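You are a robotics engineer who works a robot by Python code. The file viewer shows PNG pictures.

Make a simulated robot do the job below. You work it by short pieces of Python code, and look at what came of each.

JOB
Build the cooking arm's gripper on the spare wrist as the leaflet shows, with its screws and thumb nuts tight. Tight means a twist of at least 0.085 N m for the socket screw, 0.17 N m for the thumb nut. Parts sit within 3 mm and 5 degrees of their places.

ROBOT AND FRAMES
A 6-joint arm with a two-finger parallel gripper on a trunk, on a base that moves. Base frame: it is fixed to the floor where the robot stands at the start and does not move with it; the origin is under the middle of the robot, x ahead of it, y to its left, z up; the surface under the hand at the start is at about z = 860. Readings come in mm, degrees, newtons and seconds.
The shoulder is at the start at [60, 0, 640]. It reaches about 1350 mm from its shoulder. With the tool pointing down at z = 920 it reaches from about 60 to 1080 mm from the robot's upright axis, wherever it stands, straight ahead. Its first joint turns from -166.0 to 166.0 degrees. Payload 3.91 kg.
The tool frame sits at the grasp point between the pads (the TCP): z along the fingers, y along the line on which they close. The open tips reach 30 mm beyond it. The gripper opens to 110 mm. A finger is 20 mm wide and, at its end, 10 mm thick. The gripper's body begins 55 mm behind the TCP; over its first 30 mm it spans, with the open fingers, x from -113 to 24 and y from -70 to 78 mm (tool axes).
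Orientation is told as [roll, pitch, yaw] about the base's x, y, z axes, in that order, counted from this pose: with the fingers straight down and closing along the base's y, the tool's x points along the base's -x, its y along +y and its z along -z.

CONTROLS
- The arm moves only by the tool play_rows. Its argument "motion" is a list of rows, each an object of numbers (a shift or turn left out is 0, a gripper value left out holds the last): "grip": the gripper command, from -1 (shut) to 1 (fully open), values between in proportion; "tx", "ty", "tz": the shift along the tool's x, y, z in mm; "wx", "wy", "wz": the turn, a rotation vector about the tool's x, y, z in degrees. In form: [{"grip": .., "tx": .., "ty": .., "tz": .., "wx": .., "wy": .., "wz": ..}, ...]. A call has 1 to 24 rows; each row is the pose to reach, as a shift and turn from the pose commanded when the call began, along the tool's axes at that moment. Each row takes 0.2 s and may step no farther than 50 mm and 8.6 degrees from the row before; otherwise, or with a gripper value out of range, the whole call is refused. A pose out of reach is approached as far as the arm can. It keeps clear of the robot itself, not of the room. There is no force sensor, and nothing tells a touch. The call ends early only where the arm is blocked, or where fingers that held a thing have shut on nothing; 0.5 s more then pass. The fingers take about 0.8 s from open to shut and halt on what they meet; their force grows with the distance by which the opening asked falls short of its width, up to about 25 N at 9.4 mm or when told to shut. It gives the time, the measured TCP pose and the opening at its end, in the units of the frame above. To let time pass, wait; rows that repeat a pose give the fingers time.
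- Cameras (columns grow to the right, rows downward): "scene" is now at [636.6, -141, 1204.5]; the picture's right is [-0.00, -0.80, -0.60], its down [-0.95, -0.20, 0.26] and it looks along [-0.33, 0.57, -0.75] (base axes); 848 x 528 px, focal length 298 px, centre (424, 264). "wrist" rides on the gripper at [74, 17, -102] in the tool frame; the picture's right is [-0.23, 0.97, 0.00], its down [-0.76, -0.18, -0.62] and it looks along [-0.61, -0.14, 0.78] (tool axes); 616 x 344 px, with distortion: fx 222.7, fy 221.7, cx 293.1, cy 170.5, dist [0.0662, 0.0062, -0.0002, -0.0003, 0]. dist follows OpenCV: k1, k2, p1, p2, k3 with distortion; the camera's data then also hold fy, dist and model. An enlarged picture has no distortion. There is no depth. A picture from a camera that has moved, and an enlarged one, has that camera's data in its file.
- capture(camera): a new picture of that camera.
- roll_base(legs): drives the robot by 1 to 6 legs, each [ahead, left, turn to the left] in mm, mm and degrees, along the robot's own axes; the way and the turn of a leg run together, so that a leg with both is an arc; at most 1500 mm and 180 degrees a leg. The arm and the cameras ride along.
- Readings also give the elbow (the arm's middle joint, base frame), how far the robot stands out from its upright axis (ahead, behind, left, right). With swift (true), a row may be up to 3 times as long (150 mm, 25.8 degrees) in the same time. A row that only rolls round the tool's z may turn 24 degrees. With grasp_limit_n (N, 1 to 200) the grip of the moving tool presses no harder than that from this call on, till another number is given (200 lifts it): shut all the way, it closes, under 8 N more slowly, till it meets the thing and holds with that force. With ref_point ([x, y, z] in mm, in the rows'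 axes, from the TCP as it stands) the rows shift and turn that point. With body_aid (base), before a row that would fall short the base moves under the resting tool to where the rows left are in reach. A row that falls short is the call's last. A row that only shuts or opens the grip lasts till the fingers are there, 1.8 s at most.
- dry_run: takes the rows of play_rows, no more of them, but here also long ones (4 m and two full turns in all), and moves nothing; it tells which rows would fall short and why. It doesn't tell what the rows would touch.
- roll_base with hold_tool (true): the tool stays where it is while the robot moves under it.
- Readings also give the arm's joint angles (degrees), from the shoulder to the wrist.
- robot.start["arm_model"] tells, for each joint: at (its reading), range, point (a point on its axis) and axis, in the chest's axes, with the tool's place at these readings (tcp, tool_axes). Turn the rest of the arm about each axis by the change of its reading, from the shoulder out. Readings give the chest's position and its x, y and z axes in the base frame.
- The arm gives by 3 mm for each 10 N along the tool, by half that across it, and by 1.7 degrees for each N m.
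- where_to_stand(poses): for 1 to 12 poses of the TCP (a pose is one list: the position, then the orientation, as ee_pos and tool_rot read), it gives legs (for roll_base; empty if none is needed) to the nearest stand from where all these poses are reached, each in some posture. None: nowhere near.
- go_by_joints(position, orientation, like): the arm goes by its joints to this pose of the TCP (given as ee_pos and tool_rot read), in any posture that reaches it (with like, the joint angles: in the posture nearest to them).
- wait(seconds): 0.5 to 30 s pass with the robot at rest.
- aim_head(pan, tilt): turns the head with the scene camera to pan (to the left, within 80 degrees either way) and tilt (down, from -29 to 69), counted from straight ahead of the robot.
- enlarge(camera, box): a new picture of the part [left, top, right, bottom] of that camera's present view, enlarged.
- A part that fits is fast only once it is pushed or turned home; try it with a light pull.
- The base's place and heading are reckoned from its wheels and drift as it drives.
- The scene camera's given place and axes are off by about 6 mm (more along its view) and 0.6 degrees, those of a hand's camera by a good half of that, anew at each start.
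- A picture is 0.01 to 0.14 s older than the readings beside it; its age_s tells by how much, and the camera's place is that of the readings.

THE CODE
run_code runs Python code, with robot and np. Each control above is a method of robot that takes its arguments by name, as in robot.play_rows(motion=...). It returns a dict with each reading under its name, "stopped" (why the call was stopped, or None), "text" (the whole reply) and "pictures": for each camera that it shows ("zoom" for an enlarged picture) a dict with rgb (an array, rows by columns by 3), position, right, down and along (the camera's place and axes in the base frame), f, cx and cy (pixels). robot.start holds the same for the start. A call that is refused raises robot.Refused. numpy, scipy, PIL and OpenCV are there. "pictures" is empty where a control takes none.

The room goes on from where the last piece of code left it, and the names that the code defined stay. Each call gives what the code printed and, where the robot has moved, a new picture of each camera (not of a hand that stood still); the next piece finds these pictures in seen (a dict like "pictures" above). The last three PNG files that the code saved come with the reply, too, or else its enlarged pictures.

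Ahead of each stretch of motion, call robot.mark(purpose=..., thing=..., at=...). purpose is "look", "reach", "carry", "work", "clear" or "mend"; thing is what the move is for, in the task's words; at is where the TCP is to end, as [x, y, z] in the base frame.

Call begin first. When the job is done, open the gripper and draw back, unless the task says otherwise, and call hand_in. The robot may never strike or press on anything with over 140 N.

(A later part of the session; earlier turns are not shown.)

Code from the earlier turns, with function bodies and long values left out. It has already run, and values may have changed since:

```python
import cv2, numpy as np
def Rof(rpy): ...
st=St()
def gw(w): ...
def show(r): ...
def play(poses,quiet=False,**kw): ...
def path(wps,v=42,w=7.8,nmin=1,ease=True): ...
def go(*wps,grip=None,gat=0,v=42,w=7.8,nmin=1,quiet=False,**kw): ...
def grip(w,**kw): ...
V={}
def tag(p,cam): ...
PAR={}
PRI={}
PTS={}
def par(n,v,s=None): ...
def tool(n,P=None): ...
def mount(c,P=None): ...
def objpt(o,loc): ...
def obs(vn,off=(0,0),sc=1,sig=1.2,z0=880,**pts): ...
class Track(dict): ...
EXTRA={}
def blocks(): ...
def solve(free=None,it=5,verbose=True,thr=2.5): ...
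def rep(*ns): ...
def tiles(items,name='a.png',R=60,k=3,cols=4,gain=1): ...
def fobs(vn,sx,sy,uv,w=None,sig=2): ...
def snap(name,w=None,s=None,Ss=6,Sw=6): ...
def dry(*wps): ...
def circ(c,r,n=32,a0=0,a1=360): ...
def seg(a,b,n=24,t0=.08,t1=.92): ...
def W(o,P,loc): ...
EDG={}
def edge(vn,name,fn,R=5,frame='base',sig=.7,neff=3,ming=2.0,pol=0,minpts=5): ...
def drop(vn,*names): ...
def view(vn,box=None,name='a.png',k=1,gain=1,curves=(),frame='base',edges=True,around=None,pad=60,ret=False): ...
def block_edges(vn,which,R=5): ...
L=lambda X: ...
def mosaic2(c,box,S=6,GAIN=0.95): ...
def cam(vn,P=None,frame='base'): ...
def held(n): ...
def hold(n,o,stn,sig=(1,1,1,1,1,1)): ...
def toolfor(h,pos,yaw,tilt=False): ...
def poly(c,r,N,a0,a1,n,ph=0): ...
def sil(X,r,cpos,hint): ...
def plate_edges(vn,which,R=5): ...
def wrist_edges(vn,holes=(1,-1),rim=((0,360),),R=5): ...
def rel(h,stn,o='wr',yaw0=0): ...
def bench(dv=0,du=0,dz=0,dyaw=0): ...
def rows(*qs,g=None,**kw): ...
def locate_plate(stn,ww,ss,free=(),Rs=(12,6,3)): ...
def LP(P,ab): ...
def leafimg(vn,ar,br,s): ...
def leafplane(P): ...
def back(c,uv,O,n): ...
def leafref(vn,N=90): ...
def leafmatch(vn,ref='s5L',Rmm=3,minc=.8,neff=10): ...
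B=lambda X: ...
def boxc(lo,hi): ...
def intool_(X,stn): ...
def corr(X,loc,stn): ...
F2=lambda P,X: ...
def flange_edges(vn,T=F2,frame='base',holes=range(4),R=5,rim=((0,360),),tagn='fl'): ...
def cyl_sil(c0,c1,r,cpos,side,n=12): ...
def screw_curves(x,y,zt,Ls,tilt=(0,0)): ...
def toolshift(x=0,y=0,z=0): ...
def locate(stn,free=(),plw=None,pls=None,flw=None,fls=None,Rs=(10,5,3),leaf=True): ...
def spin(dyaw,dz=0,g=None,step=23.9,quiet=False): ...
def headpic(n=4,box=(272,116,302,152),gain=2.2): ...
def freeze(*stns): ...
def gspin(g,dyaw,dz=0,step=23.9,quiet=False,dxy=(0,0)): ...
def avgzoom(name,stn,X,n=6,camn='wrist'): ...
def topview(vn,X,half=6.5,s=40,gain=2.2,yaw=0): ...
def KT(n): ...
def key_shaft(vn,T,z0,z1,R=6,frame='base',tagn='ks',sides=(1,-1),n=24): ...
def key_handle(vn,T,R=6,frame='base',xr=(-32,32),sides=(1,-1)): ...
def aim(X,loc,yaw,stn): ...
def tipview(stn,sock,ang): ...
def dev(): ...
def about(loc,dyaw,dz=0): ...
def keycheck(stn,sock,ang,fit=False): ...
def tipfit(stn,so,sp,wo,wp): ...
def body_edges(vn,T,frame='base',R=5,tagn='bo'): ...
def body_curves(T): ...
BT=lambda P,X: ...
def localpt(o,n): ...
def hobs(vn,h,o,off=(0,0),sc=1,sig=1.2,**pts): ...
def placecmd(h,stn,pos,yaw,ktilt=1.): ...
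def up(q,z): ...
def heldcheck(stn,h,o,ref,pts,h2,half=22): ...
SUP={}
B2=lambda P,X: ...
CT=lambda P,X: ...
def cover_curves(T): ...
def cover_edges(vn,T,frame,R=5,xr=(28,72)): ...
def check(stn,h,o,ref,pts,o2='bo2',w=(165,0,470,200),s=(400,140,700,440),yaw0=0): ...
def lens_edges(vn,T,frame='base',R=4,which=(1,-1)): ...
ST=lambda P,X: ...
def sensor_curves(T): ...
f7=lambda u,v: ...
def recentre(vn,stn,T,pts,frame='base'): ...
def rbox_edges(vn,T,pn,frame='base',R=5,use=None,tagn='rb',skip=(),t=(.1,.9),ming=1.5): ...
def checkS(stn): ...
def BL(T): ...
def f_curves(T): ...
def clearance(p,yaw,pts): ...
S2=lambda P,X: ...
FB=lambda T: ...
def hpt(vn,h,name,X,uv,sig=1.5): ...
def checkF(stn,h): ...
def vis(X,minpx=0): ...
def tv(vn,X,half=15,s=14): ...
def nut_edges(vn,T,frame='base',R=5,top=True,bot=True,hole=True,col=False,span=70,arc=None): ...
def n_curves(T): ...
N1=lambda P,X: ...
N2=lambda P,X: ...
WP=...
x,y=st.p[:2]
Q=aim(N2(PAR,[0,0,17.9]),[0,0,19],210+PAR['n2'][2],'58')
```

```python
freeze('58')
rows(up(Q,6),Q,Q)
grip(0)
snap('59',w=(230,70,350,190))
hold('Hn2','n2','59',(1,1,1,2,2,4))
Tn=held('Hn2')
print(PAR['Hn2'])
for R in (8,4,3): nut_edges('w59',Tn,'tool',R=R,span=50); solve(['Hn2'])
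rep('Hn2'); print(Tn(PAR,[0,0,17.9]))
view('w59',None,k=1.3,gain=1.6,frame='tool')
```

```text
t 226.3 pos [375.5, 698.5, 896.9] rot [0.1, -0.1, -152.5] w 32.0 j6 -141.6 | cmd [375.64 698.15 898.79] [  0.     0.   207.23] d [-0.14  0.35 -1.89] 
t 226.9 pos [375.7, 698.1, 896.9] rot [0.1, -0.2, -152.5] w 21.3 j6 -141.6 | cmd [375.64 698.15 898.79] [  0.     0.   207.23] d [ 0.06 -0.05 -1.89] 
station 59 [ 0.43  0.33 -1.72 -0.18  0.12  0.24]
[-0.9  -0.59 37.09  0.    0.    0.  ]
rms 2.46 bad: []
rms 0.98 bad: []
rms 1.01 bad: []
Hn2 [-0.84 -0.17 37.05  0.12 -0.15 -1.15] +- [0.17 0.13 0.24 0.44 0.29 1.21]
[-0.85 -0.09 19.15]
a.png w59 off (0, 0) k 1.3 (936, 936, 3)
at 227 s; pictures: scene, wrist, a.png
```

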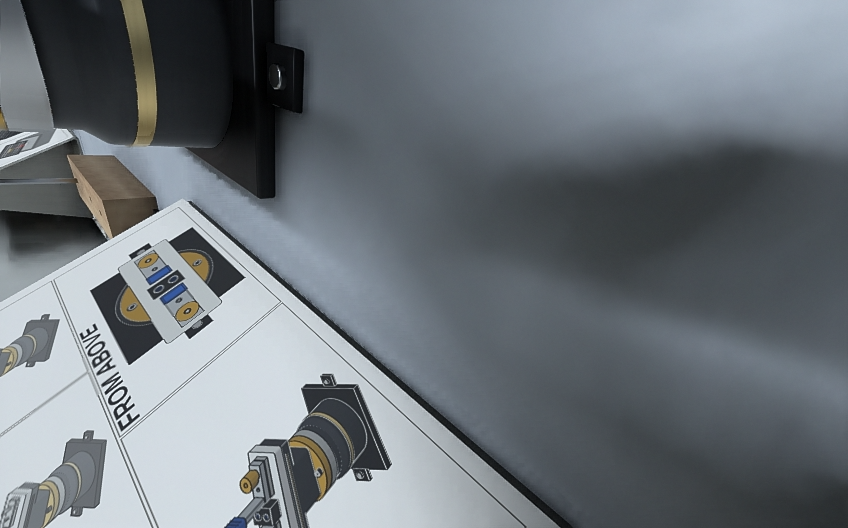

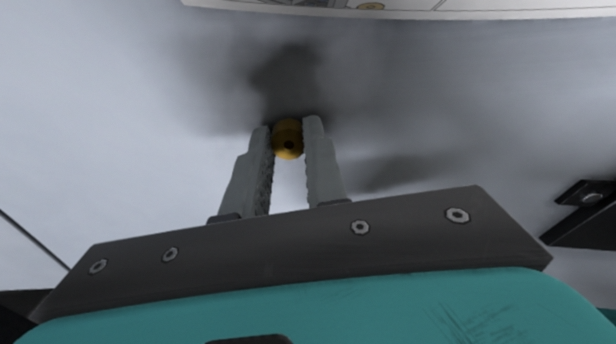

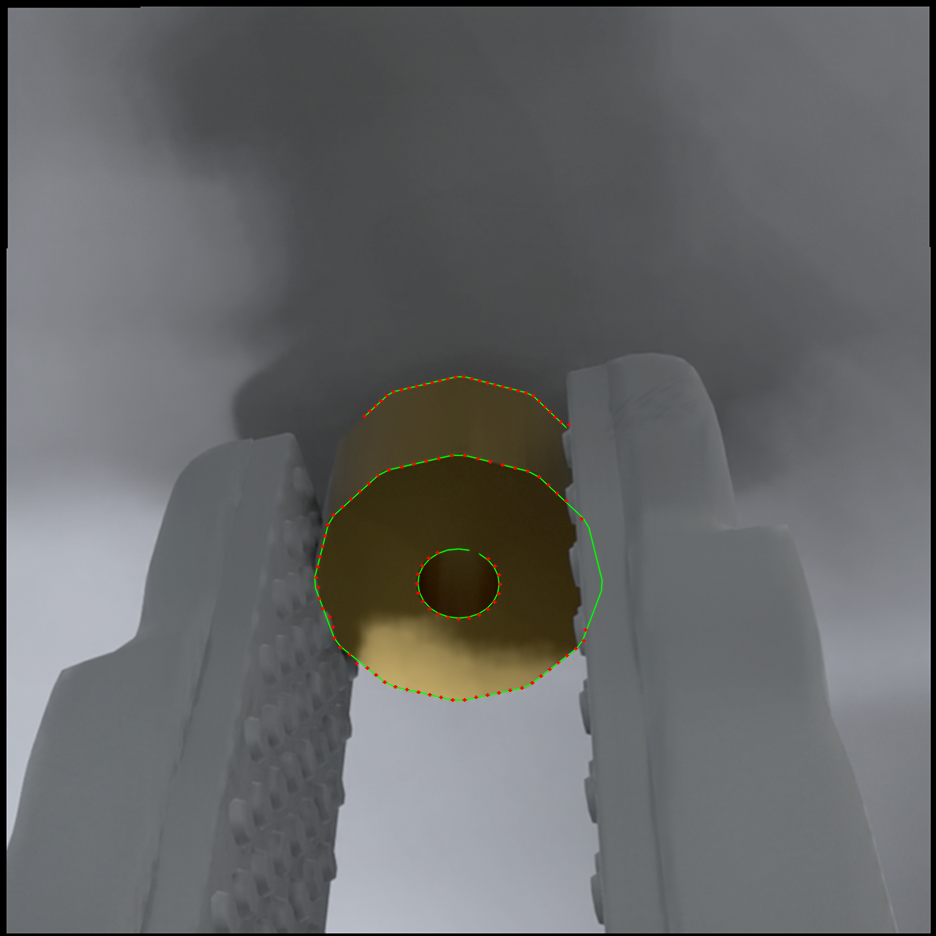

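```python
freeze('59')
SP=PTS['Studp'](PAR); SM=PTS['Studm'](PAR); print(SP,SM,B2(PAR,[58,0,81.55]),B2(PAR,[-58,0,81.55]))
yw=217.
H=SP+[0,0,8]-Rof([0,0,yw])@PAR['Hn2'][:3]; print(H)
robot.mark(purpose='carry',thing='thumb nut',at=[float(H[0]),float(H[1]),float(H[2]-9)])
go([st.p[0],st.p[1]-2,945,207.5],[376.5,650,1045,210],[378.5,520,1100,215],[H[0],H[1]+6,1097,yw],[H[0],H[1],H[2],yw])
snap('60',w=(200,20,440,200),s=(300,100,848,528),Ss=3)
view('w60',None,'a.png',gain=1.3); view('s60',None,'b.png',gain=1.3,k=.7)
```

```text
[ 378.97  447.7  1033.73] [ 400.76  333.88 1033.73] [ 378.95  447.76 1033.69] [ 400.77  333.83 1033.69]
[ 379.73  448.07 1078.78]
t 229.6 pos [379.9, 449.9, 1076.3] rot [0.2, -0.2, -142.8] w 21.3 j6 -162.6 | cmd [ 379.73  448.07 1078.78] [  0.   0. 217.] d [ 0.17  1.83 -2.48] 
station 60 [ 0.63  1.39 -1.82 -0.23  0.08  0.19]
a.png w60 off (0, 0) k 1 (1080, 1440, 3)
b.png s60 off (0, 0) k 0.7 (899, 1151, 3)
at 230 s; pictures: scene, wrist, a.png, b.png
```

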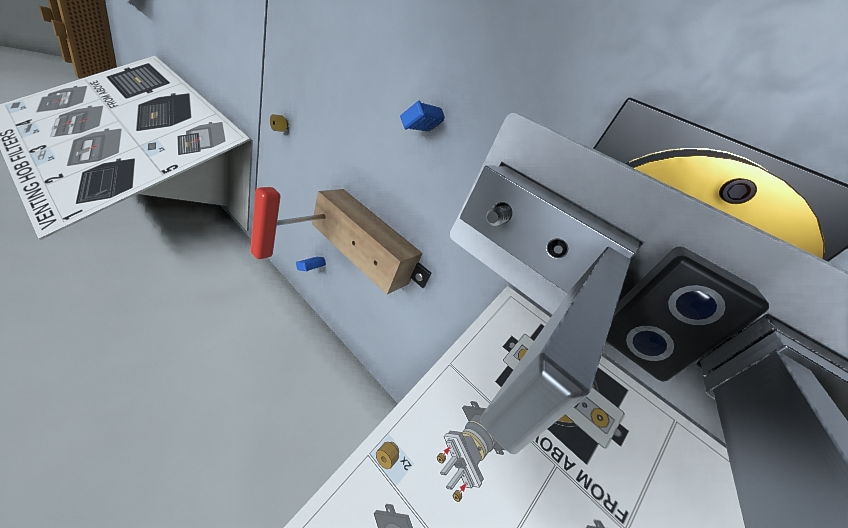

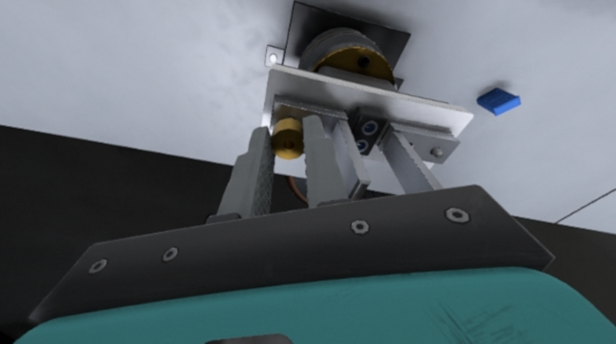

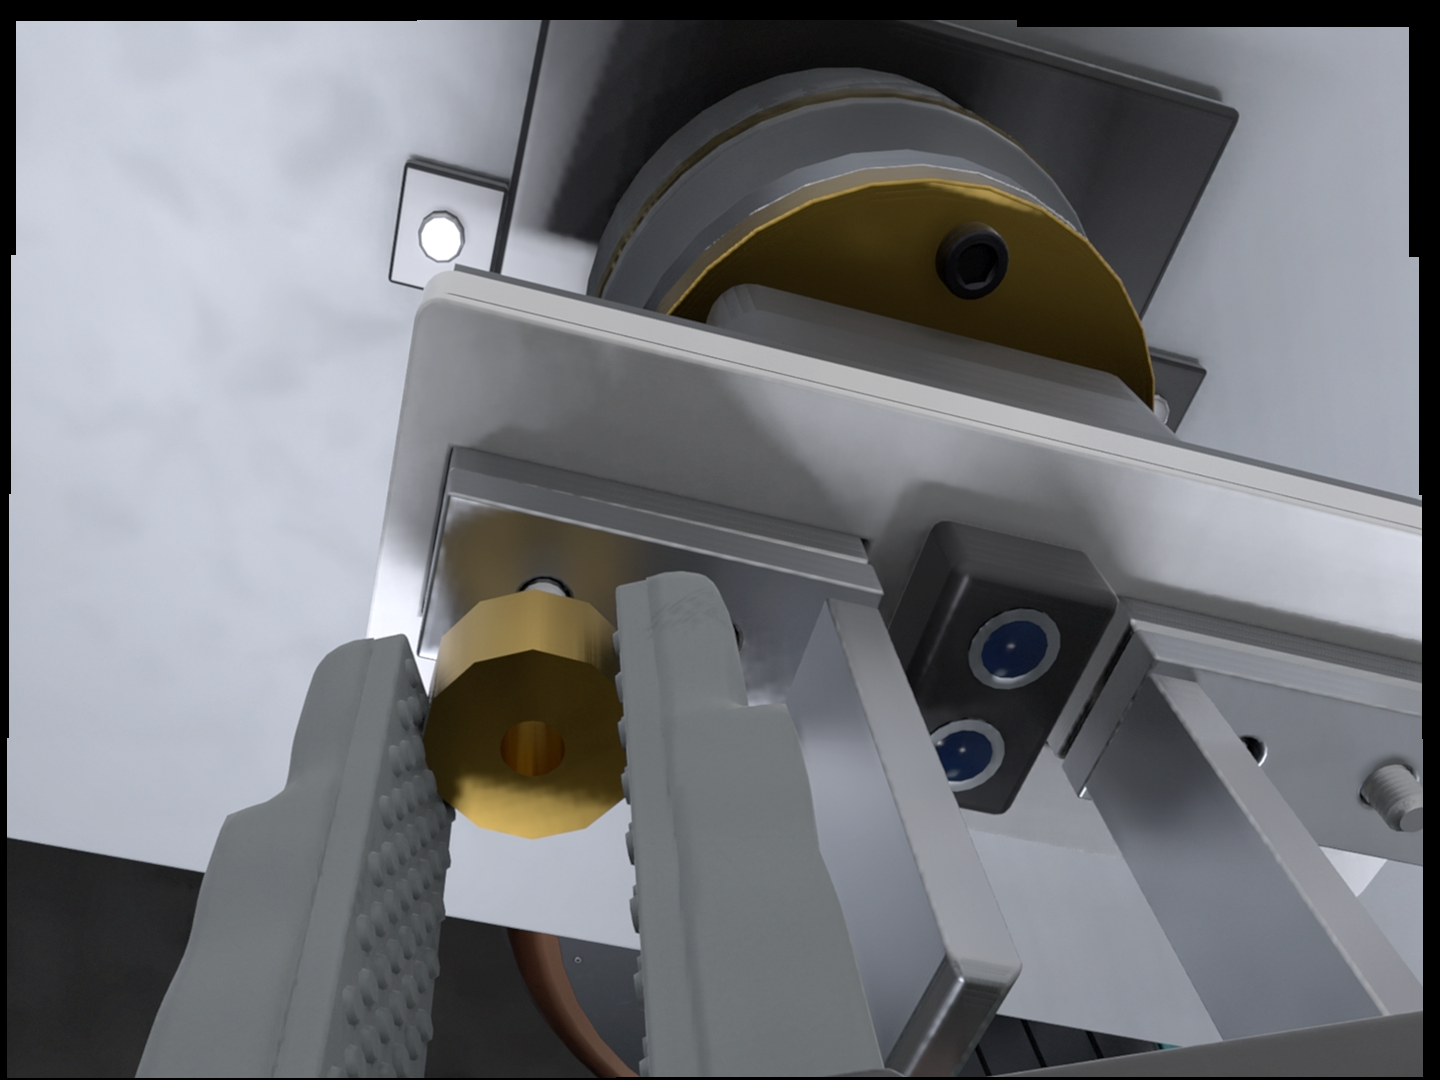

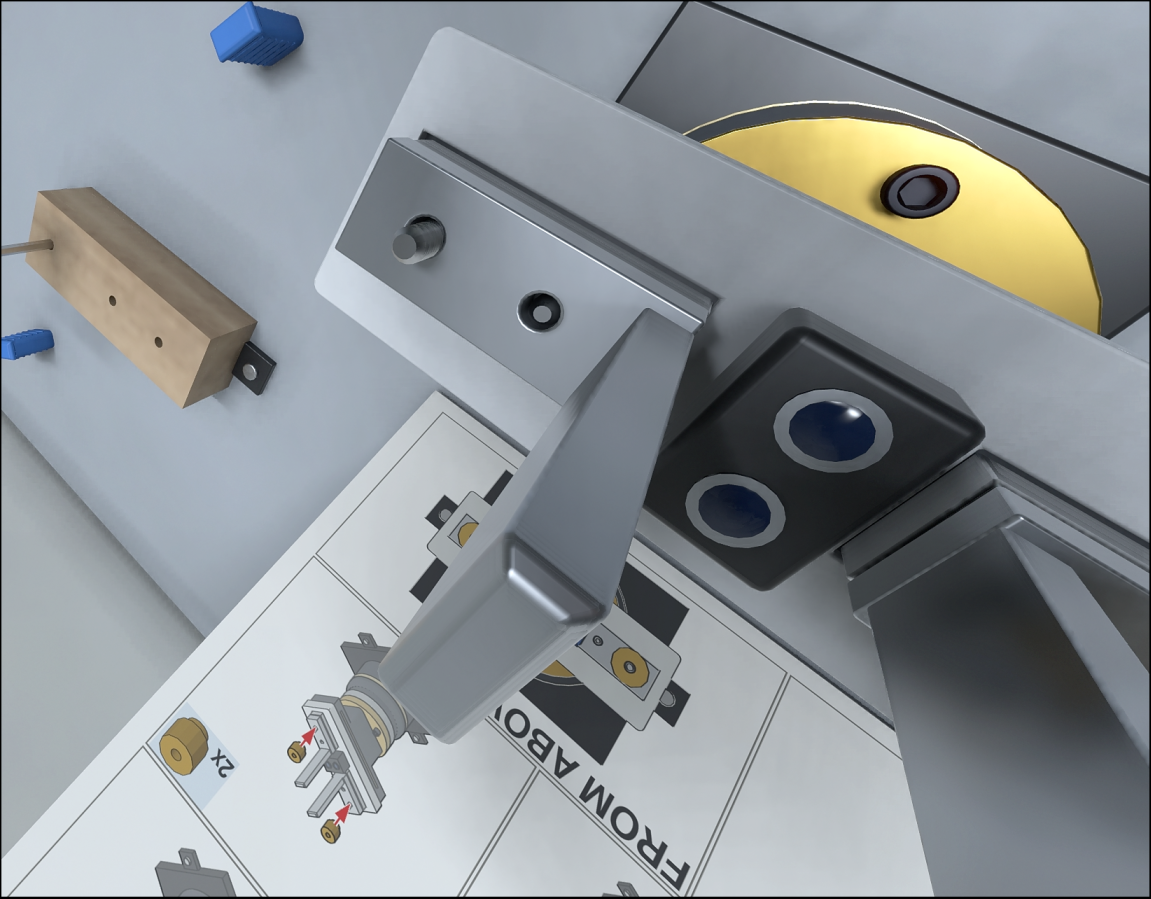

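```python
obs('s60',(0,0),.7,Studm=(404.5,246),Pinm=(542,314))
obs('w60',(0,0),1,Studm=(1412,820),bolt3=(441,238.5))
locate('60')
for R in (6,3): lens_edges('w60',S2,R=R); lens_edges('s60',S2,R=R); solve(['S60'])
rep('S60'); rep('se2')
for R in (4,3): nut_edges('w60',Tn,'tool',R=R,span=50); solve(['Hn2'])
rep('Hn2'); print('stud in tool',intool_(SP,'60'))
Q=aim(SP,PAR['Hn2'][:3],yw,'60'); print(Q,st.p)
view('w60',(300,400,1100,900),'a.png',k=1.5,gain=1.3,curves=[B2(PAR,circ([58,0,z],3,25,0,375)) for z in (73.7,81.5)])
```

```text
rms 1.18 bad: []
S60 [-0.06  1.04 -1.48 -0.2   0.06  0.18] +- [0.09 0.11 0.11 0.03 0.03 0.03]
rms 1.31 bad: []
rms 1.12 bad: []
S60 [-0.06  0.96 -1.42 -0.2   0.08  0.2 ] +- [0.04 0.04 0.06 0.02 0.02 0.02]
se2 [-0.06 -0.12 89.96 47.3 ] +- [0.1  0.11 0.3  0.14]
rms 1.24 bad: []
rms 1.21 bad: []
Hn2 [-0.67 -0.18 36.88  0.3   0.06 -1.33] +- [0.17 0.13 0.24 0.44 0.29 1.24]
stud in tool [-1.23  0.55 43.63]
[ 379.72  447.13 1072.02    0.      0.    217.  ] [ 379.73  448.07 1078.78]
a.png w60 off (300, 400) k 1.5 (750, 1200, 3)
at 230 s; pictures: a.png
```

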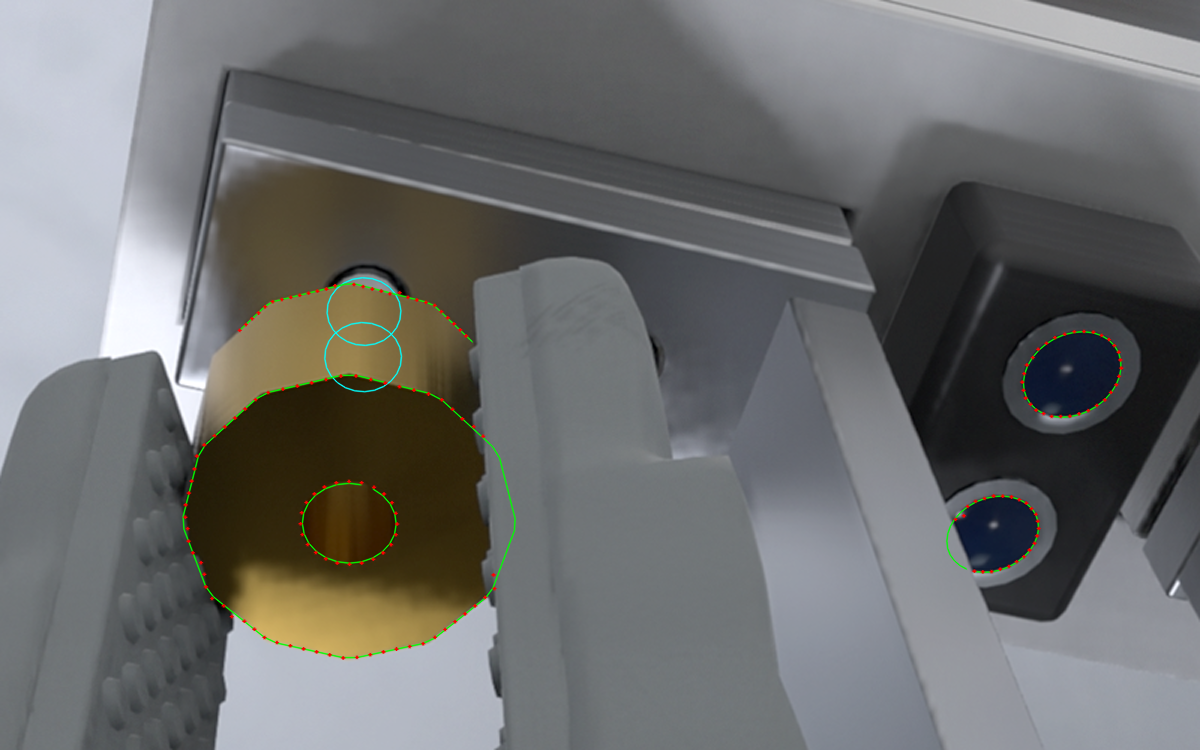

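```python
freeze('60')
rows(*[up(Q,z) for z in (4,2,.5,-1,-2.5,-4,-4,-4)])
def chkN(stn,h,S,wbox=(200,20,440,200),sbox=(300,100,848,528),lens=True):
    snap(stn,w=wbox,s=sbox,Ss=3); locate(stn)
    if lens:
        for R in (6,3):
            lens_edges('w'+stn,S2,R=R)
            if sbox is not None: lens_edges('s'+stn,S2,R=R)
            solve(['S'+stn],verbose=False)
    rep('S'+stn)
    for k in [k for k in EXTRA if k[0]=='e' and k[2] in('ntop','nbot','nhole') and EDG[k][1]=='tool']: EXTRA.pop(k)
    for R in (8,4,3): nut_edges('w'+stn,held(h),'tool',R=R,span=50); solve([h],verbose=False)
    rep(h); s=intool_(S,stn); print('stud in tool',s,'depth on stud',PAR[h][2]-s[2]); freeze(stn)
    view('w'+stn,(300,400,1100,900),'a.png',k=1.3,gain=1.3)
chkN('61','Hn2',SP)
```

```text
t 231.2 pos [381.0, 448.2, 1068.3] rot [0.2, -0.2, -143.0] w 20.9 j6 -162.3 | cmd [ 379.72  447.13 1068.02] [  0.   0. 217.] d [1.28 1.07 0.28] 
station 61 [ 0.45  1.05  0.6  -0.19  0.07 -0.02]
rms 2.68 bad: []
S61 [ 0.19  1.07  0.31 -0.16  0.13 -0.03] +- [0.17 0.19 0.16 0.04 0.05 0.05]
S61 [-0.08  1.01  0.18 -0.15  0.06 -0.03] +- [0.04 0.04 0.06 0.02 0.02 0.02]
Hn2 [-0.55 -0.11 37.1   0.03  0.13 -3.98] +- [0.17 0.13 0.25 0.44 0.29 1.21]
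stud in tool [-0.72 -0.11 34.48] depth on stud 2.629480044353464
a.png w61 off (300, 400) k 1.3 (650, 1040, 3)
at 231 s; pictures: scene, wrist, a.png
```

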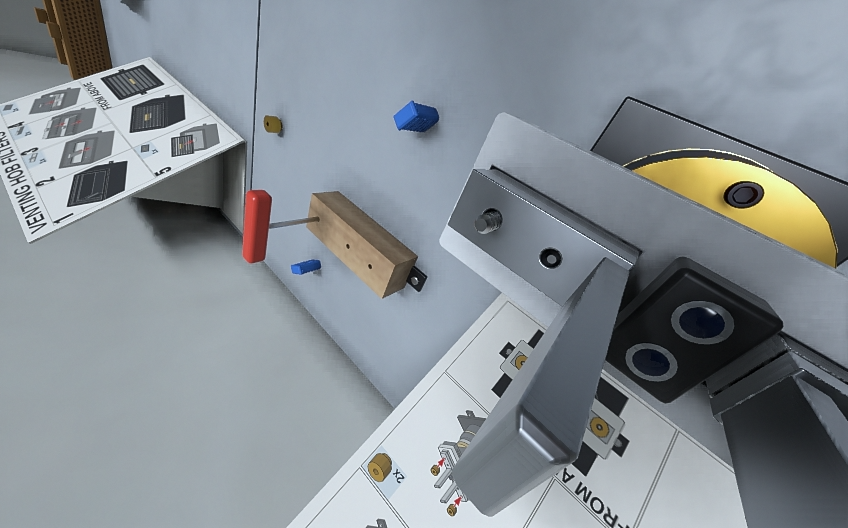

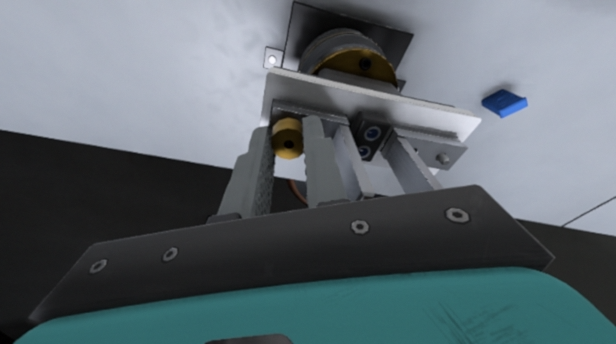

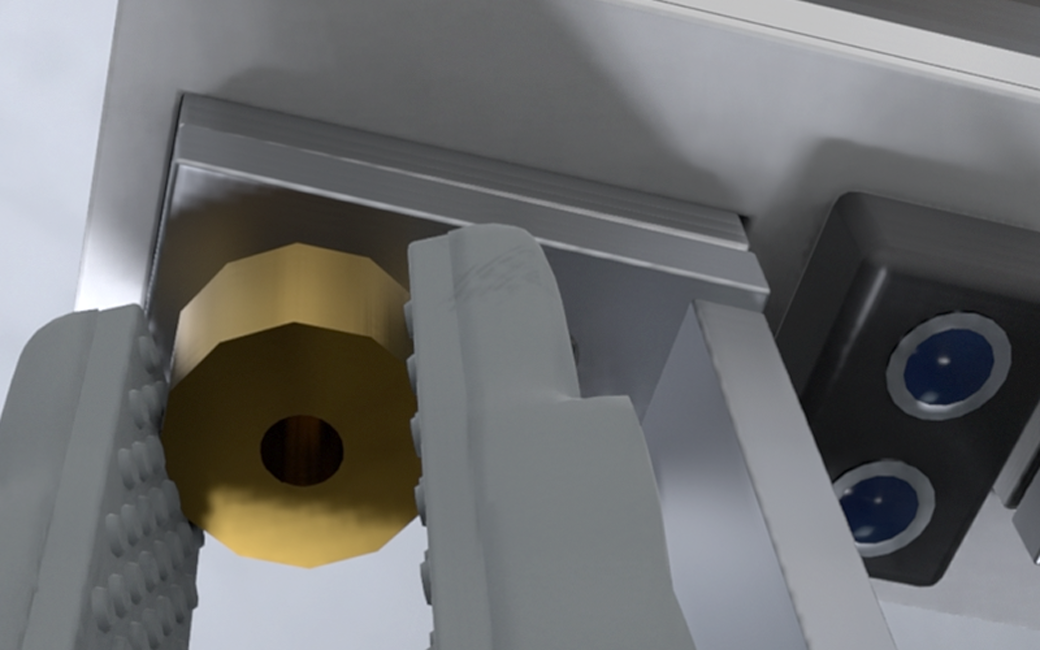

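```python
def espin(dyaw,dz,loc,step=23.9):
    n=int(np.ceil(abs(dyaw)/step)); R0=Rof(st.rpy); loc=np.array([loc[0],loc[1],0.]); mot=[]
    for i in range(1,n+1):
        d=R0@loc-Rof(st.rpy+[0,0,dyaw*i/n])@loc+[0,0,dz*i/n]; t=R0.T@d
        mot.append({'wz':float(-dyaw*i/n),'tx':float(t[0]),'ty':float(t[1]),'tz':float(t[2])})
    r=robot.play_rows(motion=mot); st.last=r; st.p=st.p+d; st.rpy=st.rpy+[0,0,dyaw]
    if r['stopped']: print(r['text']); raise RuntimeError('stopped')
    show(r); return r
robot.mark(purpose='work',thing='thumb nut',at=[379.,447.7,1063.])
r=espin(-71,-.1,(-.65,-.1)); print(r['text']); print(dev())
```

```text
t 232.4 pos [379.5, 447.3, 1068.2] rot [0.1, 0.0, 146.0] w 20.8 j6 -91.4 | cmd [ 379.62  446.37 1067.92] [  0.   0. 146.] d [-0.12  0.93  0.28] 
t: 232.4
ee_pos: [379.5, 447.3, 1068.2]
tool_rot: [0.1, 0.0, 146.0]
grip_width: 20.8
joint angles: [-54.6, -4.6, 0.0, 95.1, -0.1, 89.3, -91.4]
elbow: [60.3, -2.9, 1234.2]
joints allow a turn about the tool's z of: [260.0, -80.0]
robot x, y, heading: [3.4, -1.9, -0.2]
stands out: [455.0, 305.0, 520.0, 305.0]
chest position: [60.9, 1.1, 639.2]
chest axes: [[1.0, -0.0001, -0.0023], [0.0001, 1.0, -0.0014], [0.0023, 0.0014, 1.0]]
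head pan, tilt: [37.1, 19.0]
[-0.41  0.28  0.18 -0.09  0.05  0.01]
at 232 s; pictures: scene, wrist
```

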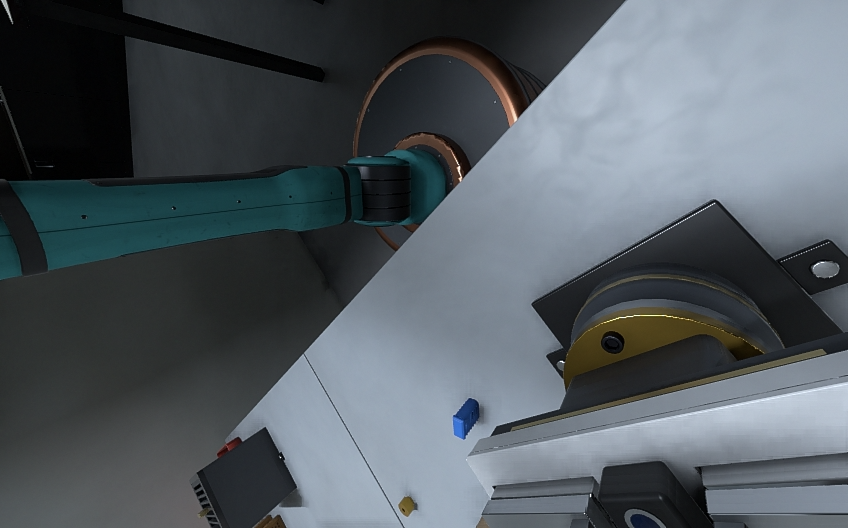

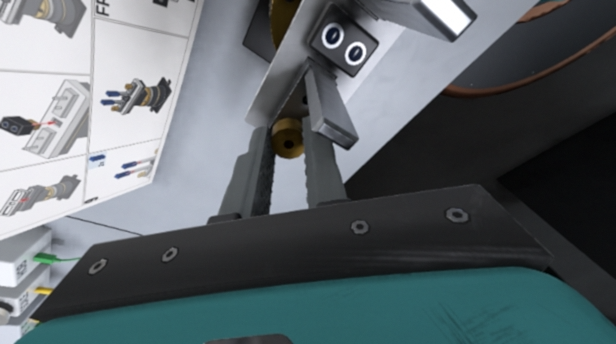

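```python
SUP[236]=71
r=espin(-199,-.3,(-.65,-.1)); print(r['text']); print(dev())
chkN('62','Hn2',SP,wbox=(150,20,390,200),sbox=(0,0,848,528),lens=False)
```

```text
t 234.8 pos [379.1, 449.1, 1067.4] rot [0.1, 0.2, -53.2] w 20.8 j6 107.7 | cmd [ 378.83  447.39 1067.62] [  0.   0. -53.] d [ 0.27  1.71 -0.22] 
t: 234.8
ee_pos: [379.1, 449.1, 1067.4]
tool_rot: [0.1, 0.2, -53.2]
grip_width: 20.8
joint angles: [-54.6, -4.5, 0.0, 95.2, 0.1, 89.2, 107.7]
elbow: [59.8, 0.2, 1233.2]
joints allow a turn about the tool's z of: [60.0, -280.0]
robot x, y, heading: [3.4, -1.9, -0.2]
stands out: [503.0, 305.0, 542.0, 305.0]
chest position: [60.6, 1.0, 639.3]
chest axes: [[1.0, 0.0, -0.0019], [0.0, 1.0, -0.0012], [0.0019, 0.0012, 1.0]]
head pan, tilt: [37.1, 19.0]
[ 0.23  0.85 -0.06  0.14  0.13 -0.14]
station 62 [ 0.28  0.92 -0.07  0.14  0.13 -0.14]
rms 0.29 bad: []
S62 [-0.    0.86 -0.02  0.1   0.11 -0.09] +- [0.12 0.13 0.1  0.03 0.04 0.03]
S62 [-0.    0.86 -0.02  0.1   0.11 -0.09] +- [0.12 0.13 0.1  0.03 0.04 0.03]
Hn2 [-0.59 -0.1  37.17 -0.09 -0.47 -4.77] +- [0.17 0.13 0.25 0.44 0.29 1.24]
stud in tool [-0.61 -0.2  33.87] depth on stud 3.299454138067631
a.png w62 off (300, 400) k 1.3 (650, 1040, 3)
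at 235 s; pictures: scene, wrist, a.png
```

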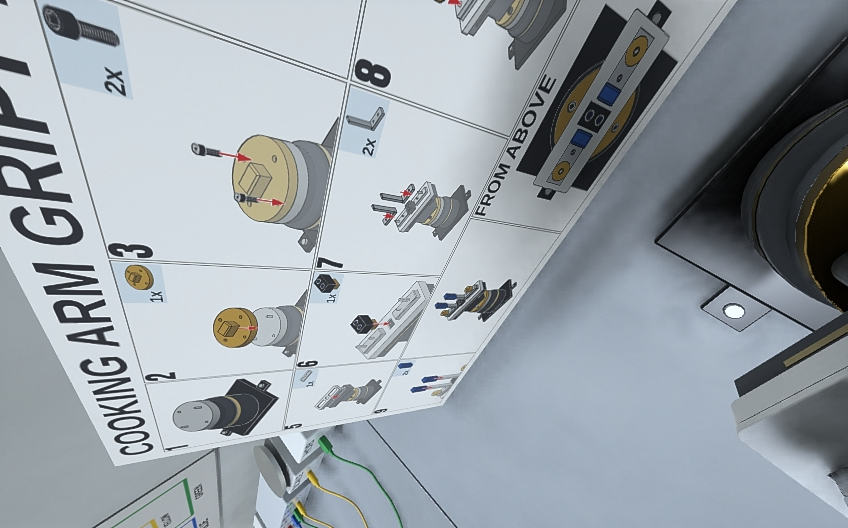

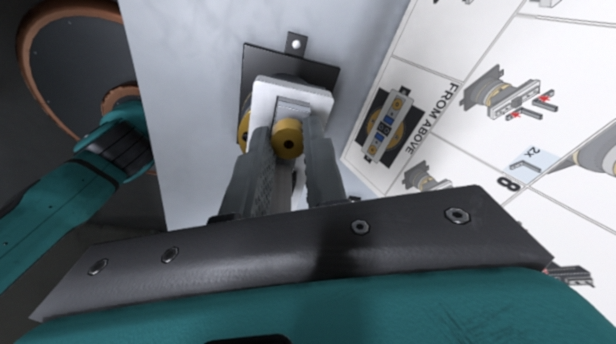

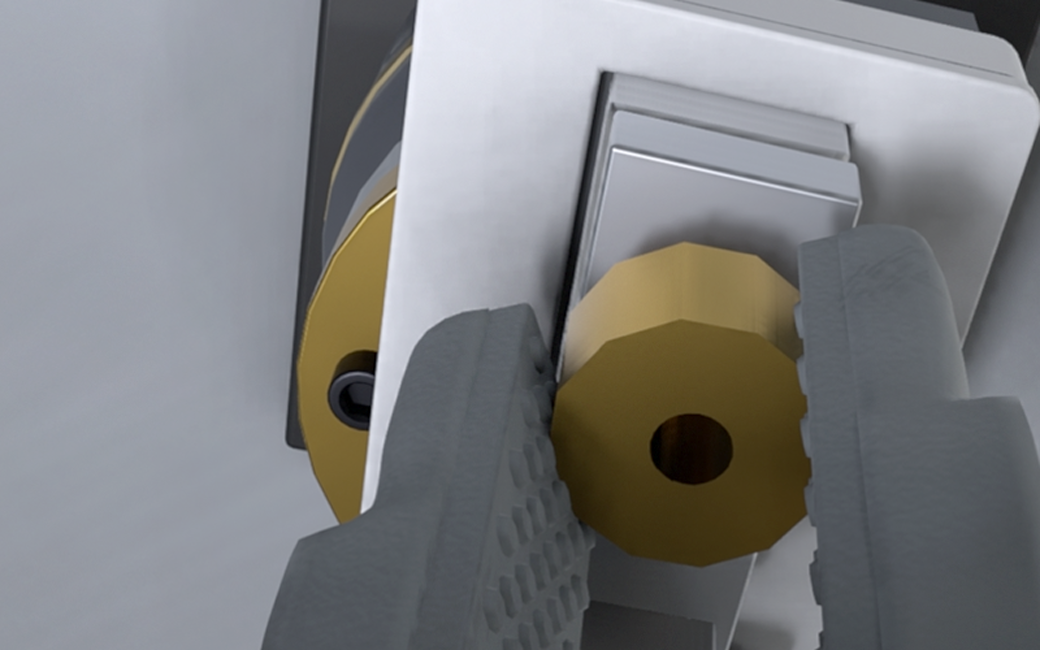

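```python
c=np.array([379.0,446.8])
gspin(27,270,1.1,dxy=c-st.p[:2]); print(dev())
gspin(0,-270,-.75); print(dev())
chkN('63','Hn2',SP,wbox=(150,20,390,200),sbox=(0,0,848,528),lens=False)
```

```text
t 238.2 pos [378.0, 446.9, 1068.7] rot [0.1, -0.1, -142.7] w 26.5 j6 -162.6 | cmd [ 379.    446.8  1068.72] [  0.   0. 217.] d [-1.    0.1  -0.02] 
[-0.79  0.12 -0.2  -0.11  0.04  0.27]
t 241.5 pos [379.1, 447.1, 1067.7] rot [0.1, -0.2, -53.0] w 20.6 j6 107.7 | cmd [ 379.    446.8  1067.97] [  0.   0. -53.] d [ 0.1   0.3  -0.27] 
[ 0.27  0.41 -0.81 -0.07 -0.21 -0.01]
station 63 [ 0.26  0.38 -0.78 -0.07 -0.21 -0.01]
rms 0.27 bad: []
S63 [ 0.43  0.42 -1.05 -0.06 -0.25  0.01] +- [0.12 0.13 0.1  0.03 0.04 0.03]
S63 [ 0.43  0.42 -1.05 -0.06 -0.25  0.01] +- [0.12 0.13 0.1  0.03 0.04 0.03]
Hn2 [ 0.79 -0.13 37.27  0.04 -0.25 -5.85] +- [0.16 0.13 0.24 0.43 0.29 1.2 ]
stud in tool [ 0.78 -0.18 33.19] depth on stud 4.081185621549196
a.png w63 off (300, 400) k 1.3 (650, 1040, 3)
at 242 s; pictures: scene, wrist, a.png
```

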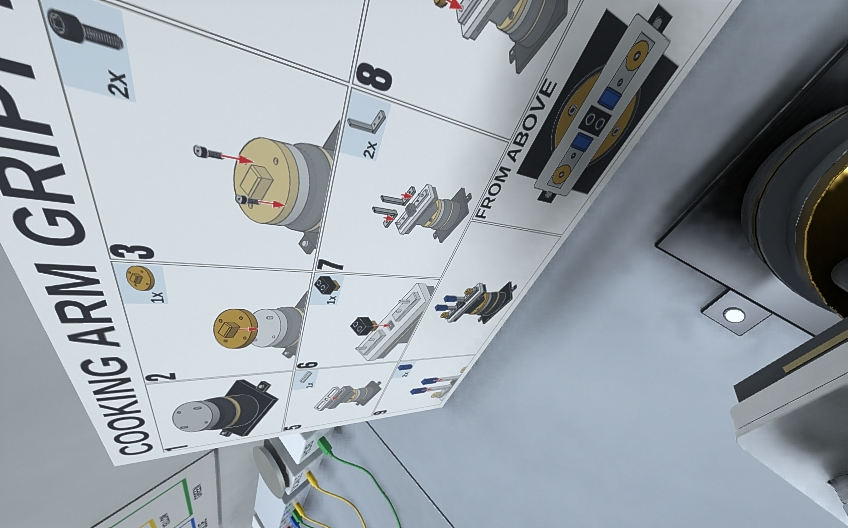

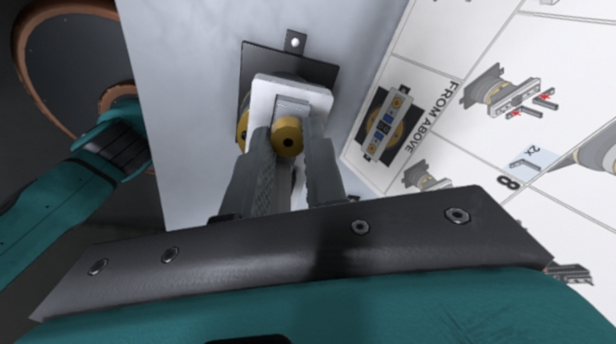

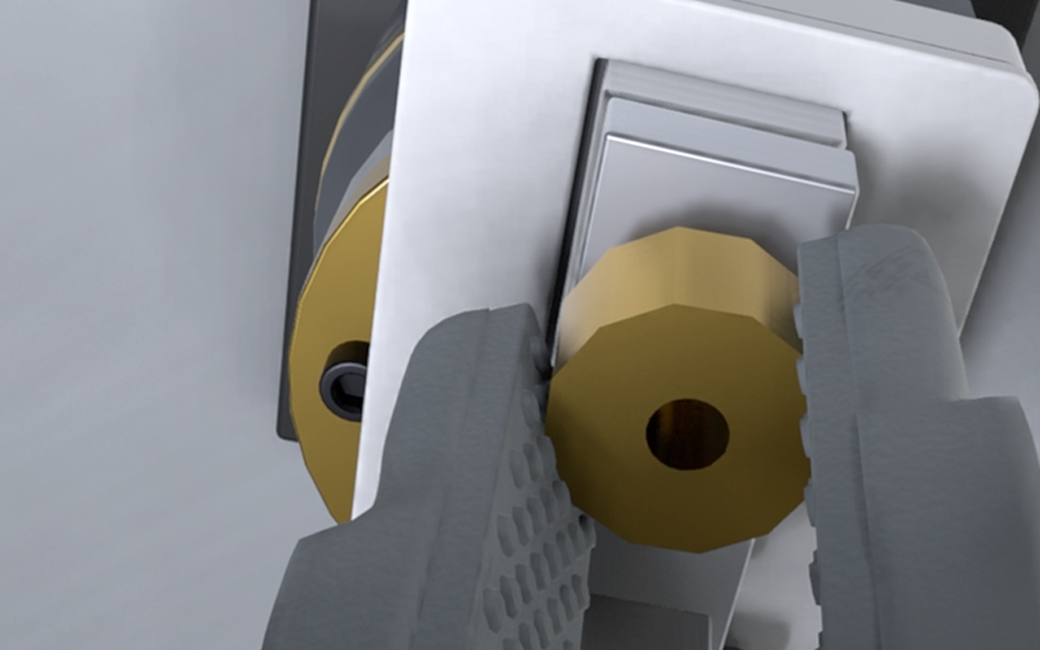

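```python
for k in range(4):
    gspin(27,270,0,dxy=(.5,.6) if k==0 else (0,0),quiet=True); d0=dev()
    r=gspin(0,-270,-.75,quiet=True); d=dev(); print(k,d0,d,r['grip_width'])
    if d[5]>.3: break
chkN('64','Hn2',SP,wbox=(150,20,390,200),sbox=(0,0,848,528),lens=False)
```

```text
0 [-1.04  1.02 -0.38  0.05  0.08  0.18] [-0.55  0.56 -0.3   0.03 -0.    0.13] 20.8
1 [-0.04  0.42  0.37  0.1   0.19  0.13] [-0.97  0.54 -0.17  0.09  0.06  0.12] 20.5
2 [ 0.42  0.88 -0.5  -0.05  0.19  0.3 ] [-1.26  0.67 -1.38  0.09  0.18  0.09] 21.0
3 [ 0.44  1.54 -0.76 -0.09  0.06  0.28] [-1.39  0.95 -0.5   0.28  0.14 -0.26] 20.4
station 64 [-1.38  0.93 -0.47  0.28  0.14 -0.26]
rms 0.26 bad: []
S64 [-0.95  1.13 -0.69  0.25  0.1  -0.2 ] +- [0.12 0.13 0.1  0.03 0.04 0.03]
S64 [-0.95  1.13 -0.69  0.25  0.1  -0.2 ] +- [0.12 0.13 0.1  0.03 0.04 0.03]
Hn2 [-0.01 -0.44 38.38  1.44 -1.15 -0.77] +- [0.3  0.24 0.59 0.86 0.92 2.09]
stud in tool [-1.05 -0.21 30.55] depth on stud 7.827015594876251
a.png w64 off (300, 400) k 1.3 (650, 1040, 3)
at 269 s; pictures: scene, wrist, a.png
```

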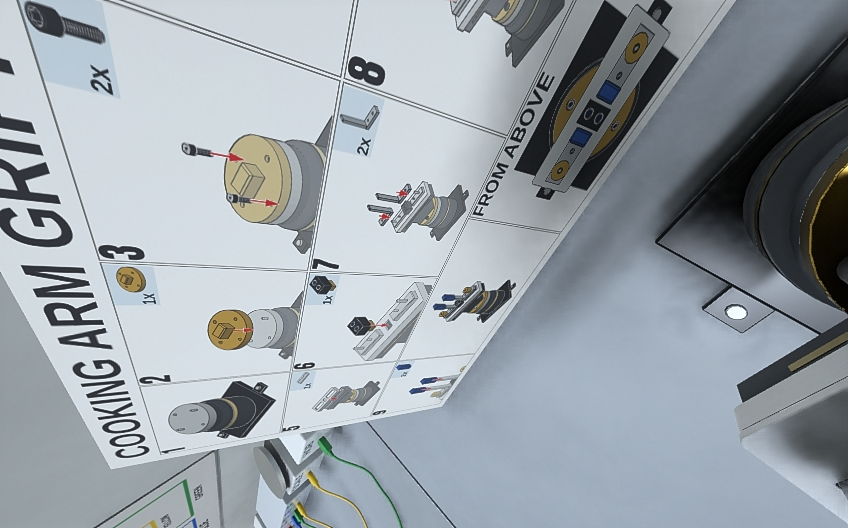

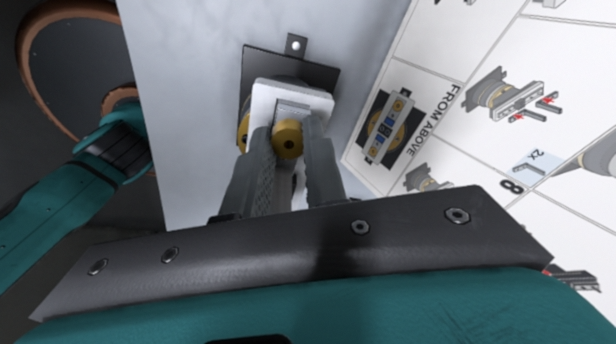

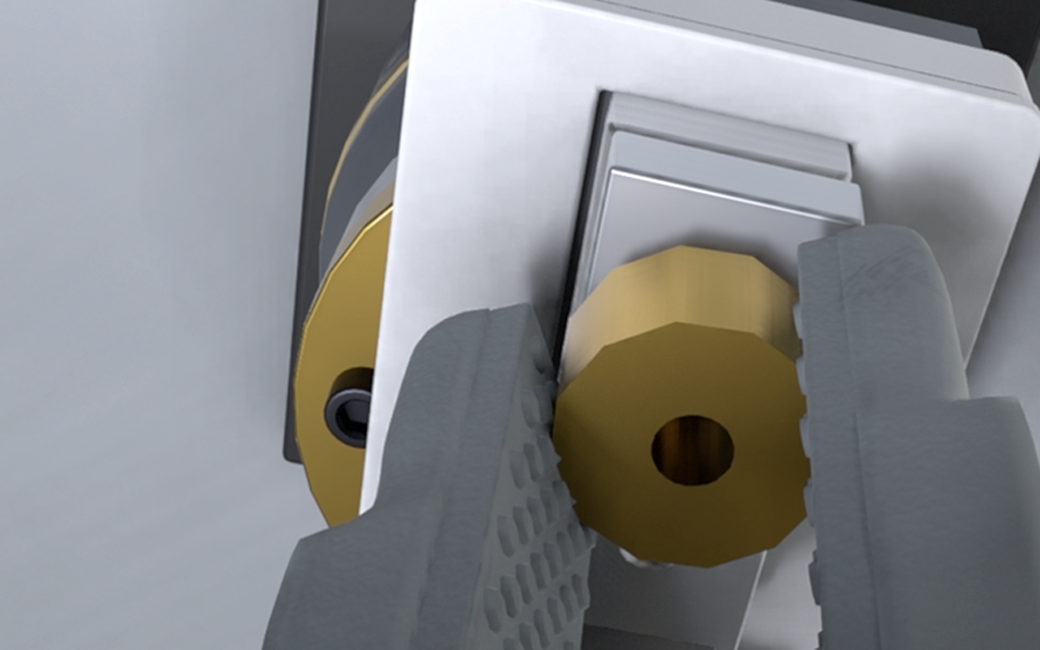

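```python
def fitN(stn,h,S,z=None):
    for k in [k for k in EXTRA if k[0]=='e' and k[2] in('ntop','nbot','nhole') and EDG[k][1]=='tool']: EXTRA.pop(k)
    s=intool_(S,stn); v=PAR[h].copy(); v[:2]=s[:2]; v[3:5]=0
    if z is not None: v[2]=z
    par(h,v,(.5,.5,1.5,.5,.5,10))
    for R in (12,6,4,3): nut_edges('w'+stn,held(h),'tool',R=R,span=50); solve([h],verbose=False)
    rep(h); print('stud in tool',s,'depth on stud',PAR[h][2]-s[2])
    view('w'+stn,around=held(h)(PAR,[0,0,12]),pad=230,k=1.8,gain=1.3,frame='tool')
def chkN(stn,h,S,wbox=(200,20,440,200),sbox=(300,100,848,528),lens=True):
    snap(stn,w=wbox,s=sbox,Ss=3); locate(stn)
    if lens:
        for R in (6,3):
            lens_edges('w'+stn,S2,R=R)
            if sbox is not None: lens_edges('s'+stn,S2,R=R)
            solve(['S'+stn],verbose=False)
        rep('S'+stn)
    fitN(stn,h,S); freeze(stn)
fitN('64','Hn2',SP,37.5); freeze('64')
```

```text
Hn2 [-1.05 -0.14 37.62 -0.01 -0.48 -7.4 ] +- [0.16 0.11 0.25 0.34 0.25 1.29]
stud in tool [-1.05 -0.21 30.55] depth on stud 7.067745478128437
a.png w64 off (600, 480) k 1.8 (841, 833, 3)
at 269 s; pictures: a.png
```

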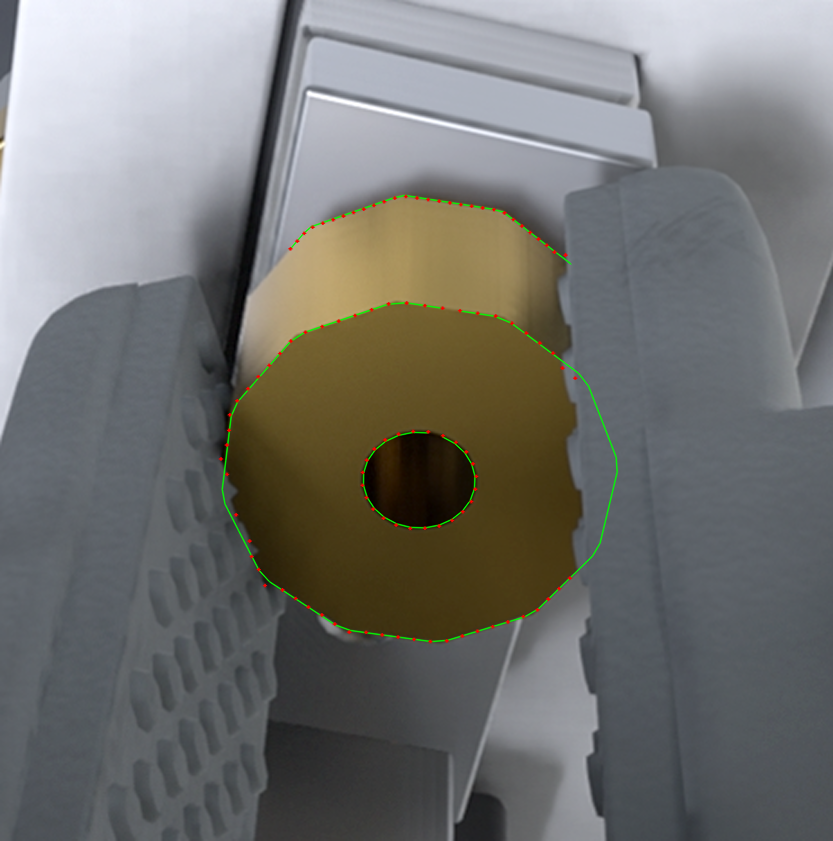

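```python
def nutrot(h,tagn='q'):
    # in-hand turn of the nut (mod 30) from a fresh wrist zoom
    vn='wq'; V[vn]=tag(mosaic2('wrist',(245,110,335,165),6),'wrist'); V[vn]['stn']='64'
    best=None; v0=PAR[h].copy()
    for a in (0,-10,10):
      for dx in (0,-1.2,1.2):
        for k in [k for k in EXTRA if k[0]=='e' and k[2] in('ntop','nbot','nhole') and EDG[k][1]=='tool']: EXTRA.pop(k)
        v=v0.copy(); v[5]+=a; v[0]=dx; v[1]=-.13; v[3:5]=0; par(h,v,(1,.3,1,.3,.3,20))
        for R in (10,5,3): nut_edges(vn,held(h),'tool',R=R,span=50); fsolve(h,vn)
        sc=sum((abs(EXTRA[k](PAR)/EXTRA[k].scale)<.8).sum() for k in EXTRA if k[0]=='e' and k[1]==vn)
        if best is None or sc>best[0]: best=(sc,PAR[h].copy())
    PAR[h]=best[1]; nut_edges(vn,held(h),'tool',R=3,span=50); return best
from scipy.optimize import least_squares
def fsolve(h,vn):
    fs=[EXTRA[k] for k in EXTRA if k[0]=='e' and k[1]==vn]; m,s=PRI[h]
    def res(x):
        P=dict(PAR); P[h]=x; return np.concatenate([f(P)/f.scale for f in fs]+[(x-m)/s])
    PAR[h]=least_squares(res,PAR[h],loss='soft_l1',max_nfev=12).x
print(nutrot('Hn2'))
gspin(27,274,0,dxy=(-.2,-.3)); print(dev())
gspin(0,-167,-.45); print(dev(),nutrot('Hn2'))
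view('wq',frame='tool',k=2,gain=1.3)
```

```text
(np.int64(88), array([-1.12, -0.13, 37.68, -0.08, -0.63, -7.31]))
t 272.7 pos [378.6, 448.2, 1062.7] rot [0.2, -0.3, -138.6] w 26.5 j6 -166.6 | cmd [ 379.3   447.1  1064.97] [  0.   0. 221.] d [-0.7   1.1  -2.27] 
[-0.85  1.31 -1.39 -0.39  0.09  0.4 ]
t 275.1 pos [378.2, 447.6, 1064.2] rot [0.1, 0.4, 53.8] w 20.4 j6 0.7 | cmd [ 379.3   447.1  1064.52] [ 0.  0. 54.] d [-1.1   0.5  -0.32] 
[-0.81  0.33 -0.88 -0.23  0.34 -0.15] (np.int64(99), array([-0.44, -0.08, 37.07, -0.13, -0.58, -7.09]))
a.png wq off (0, 0) k 2 (688, 1232, 3)
at 275 s; pictures: scene, wrist, a.png
```

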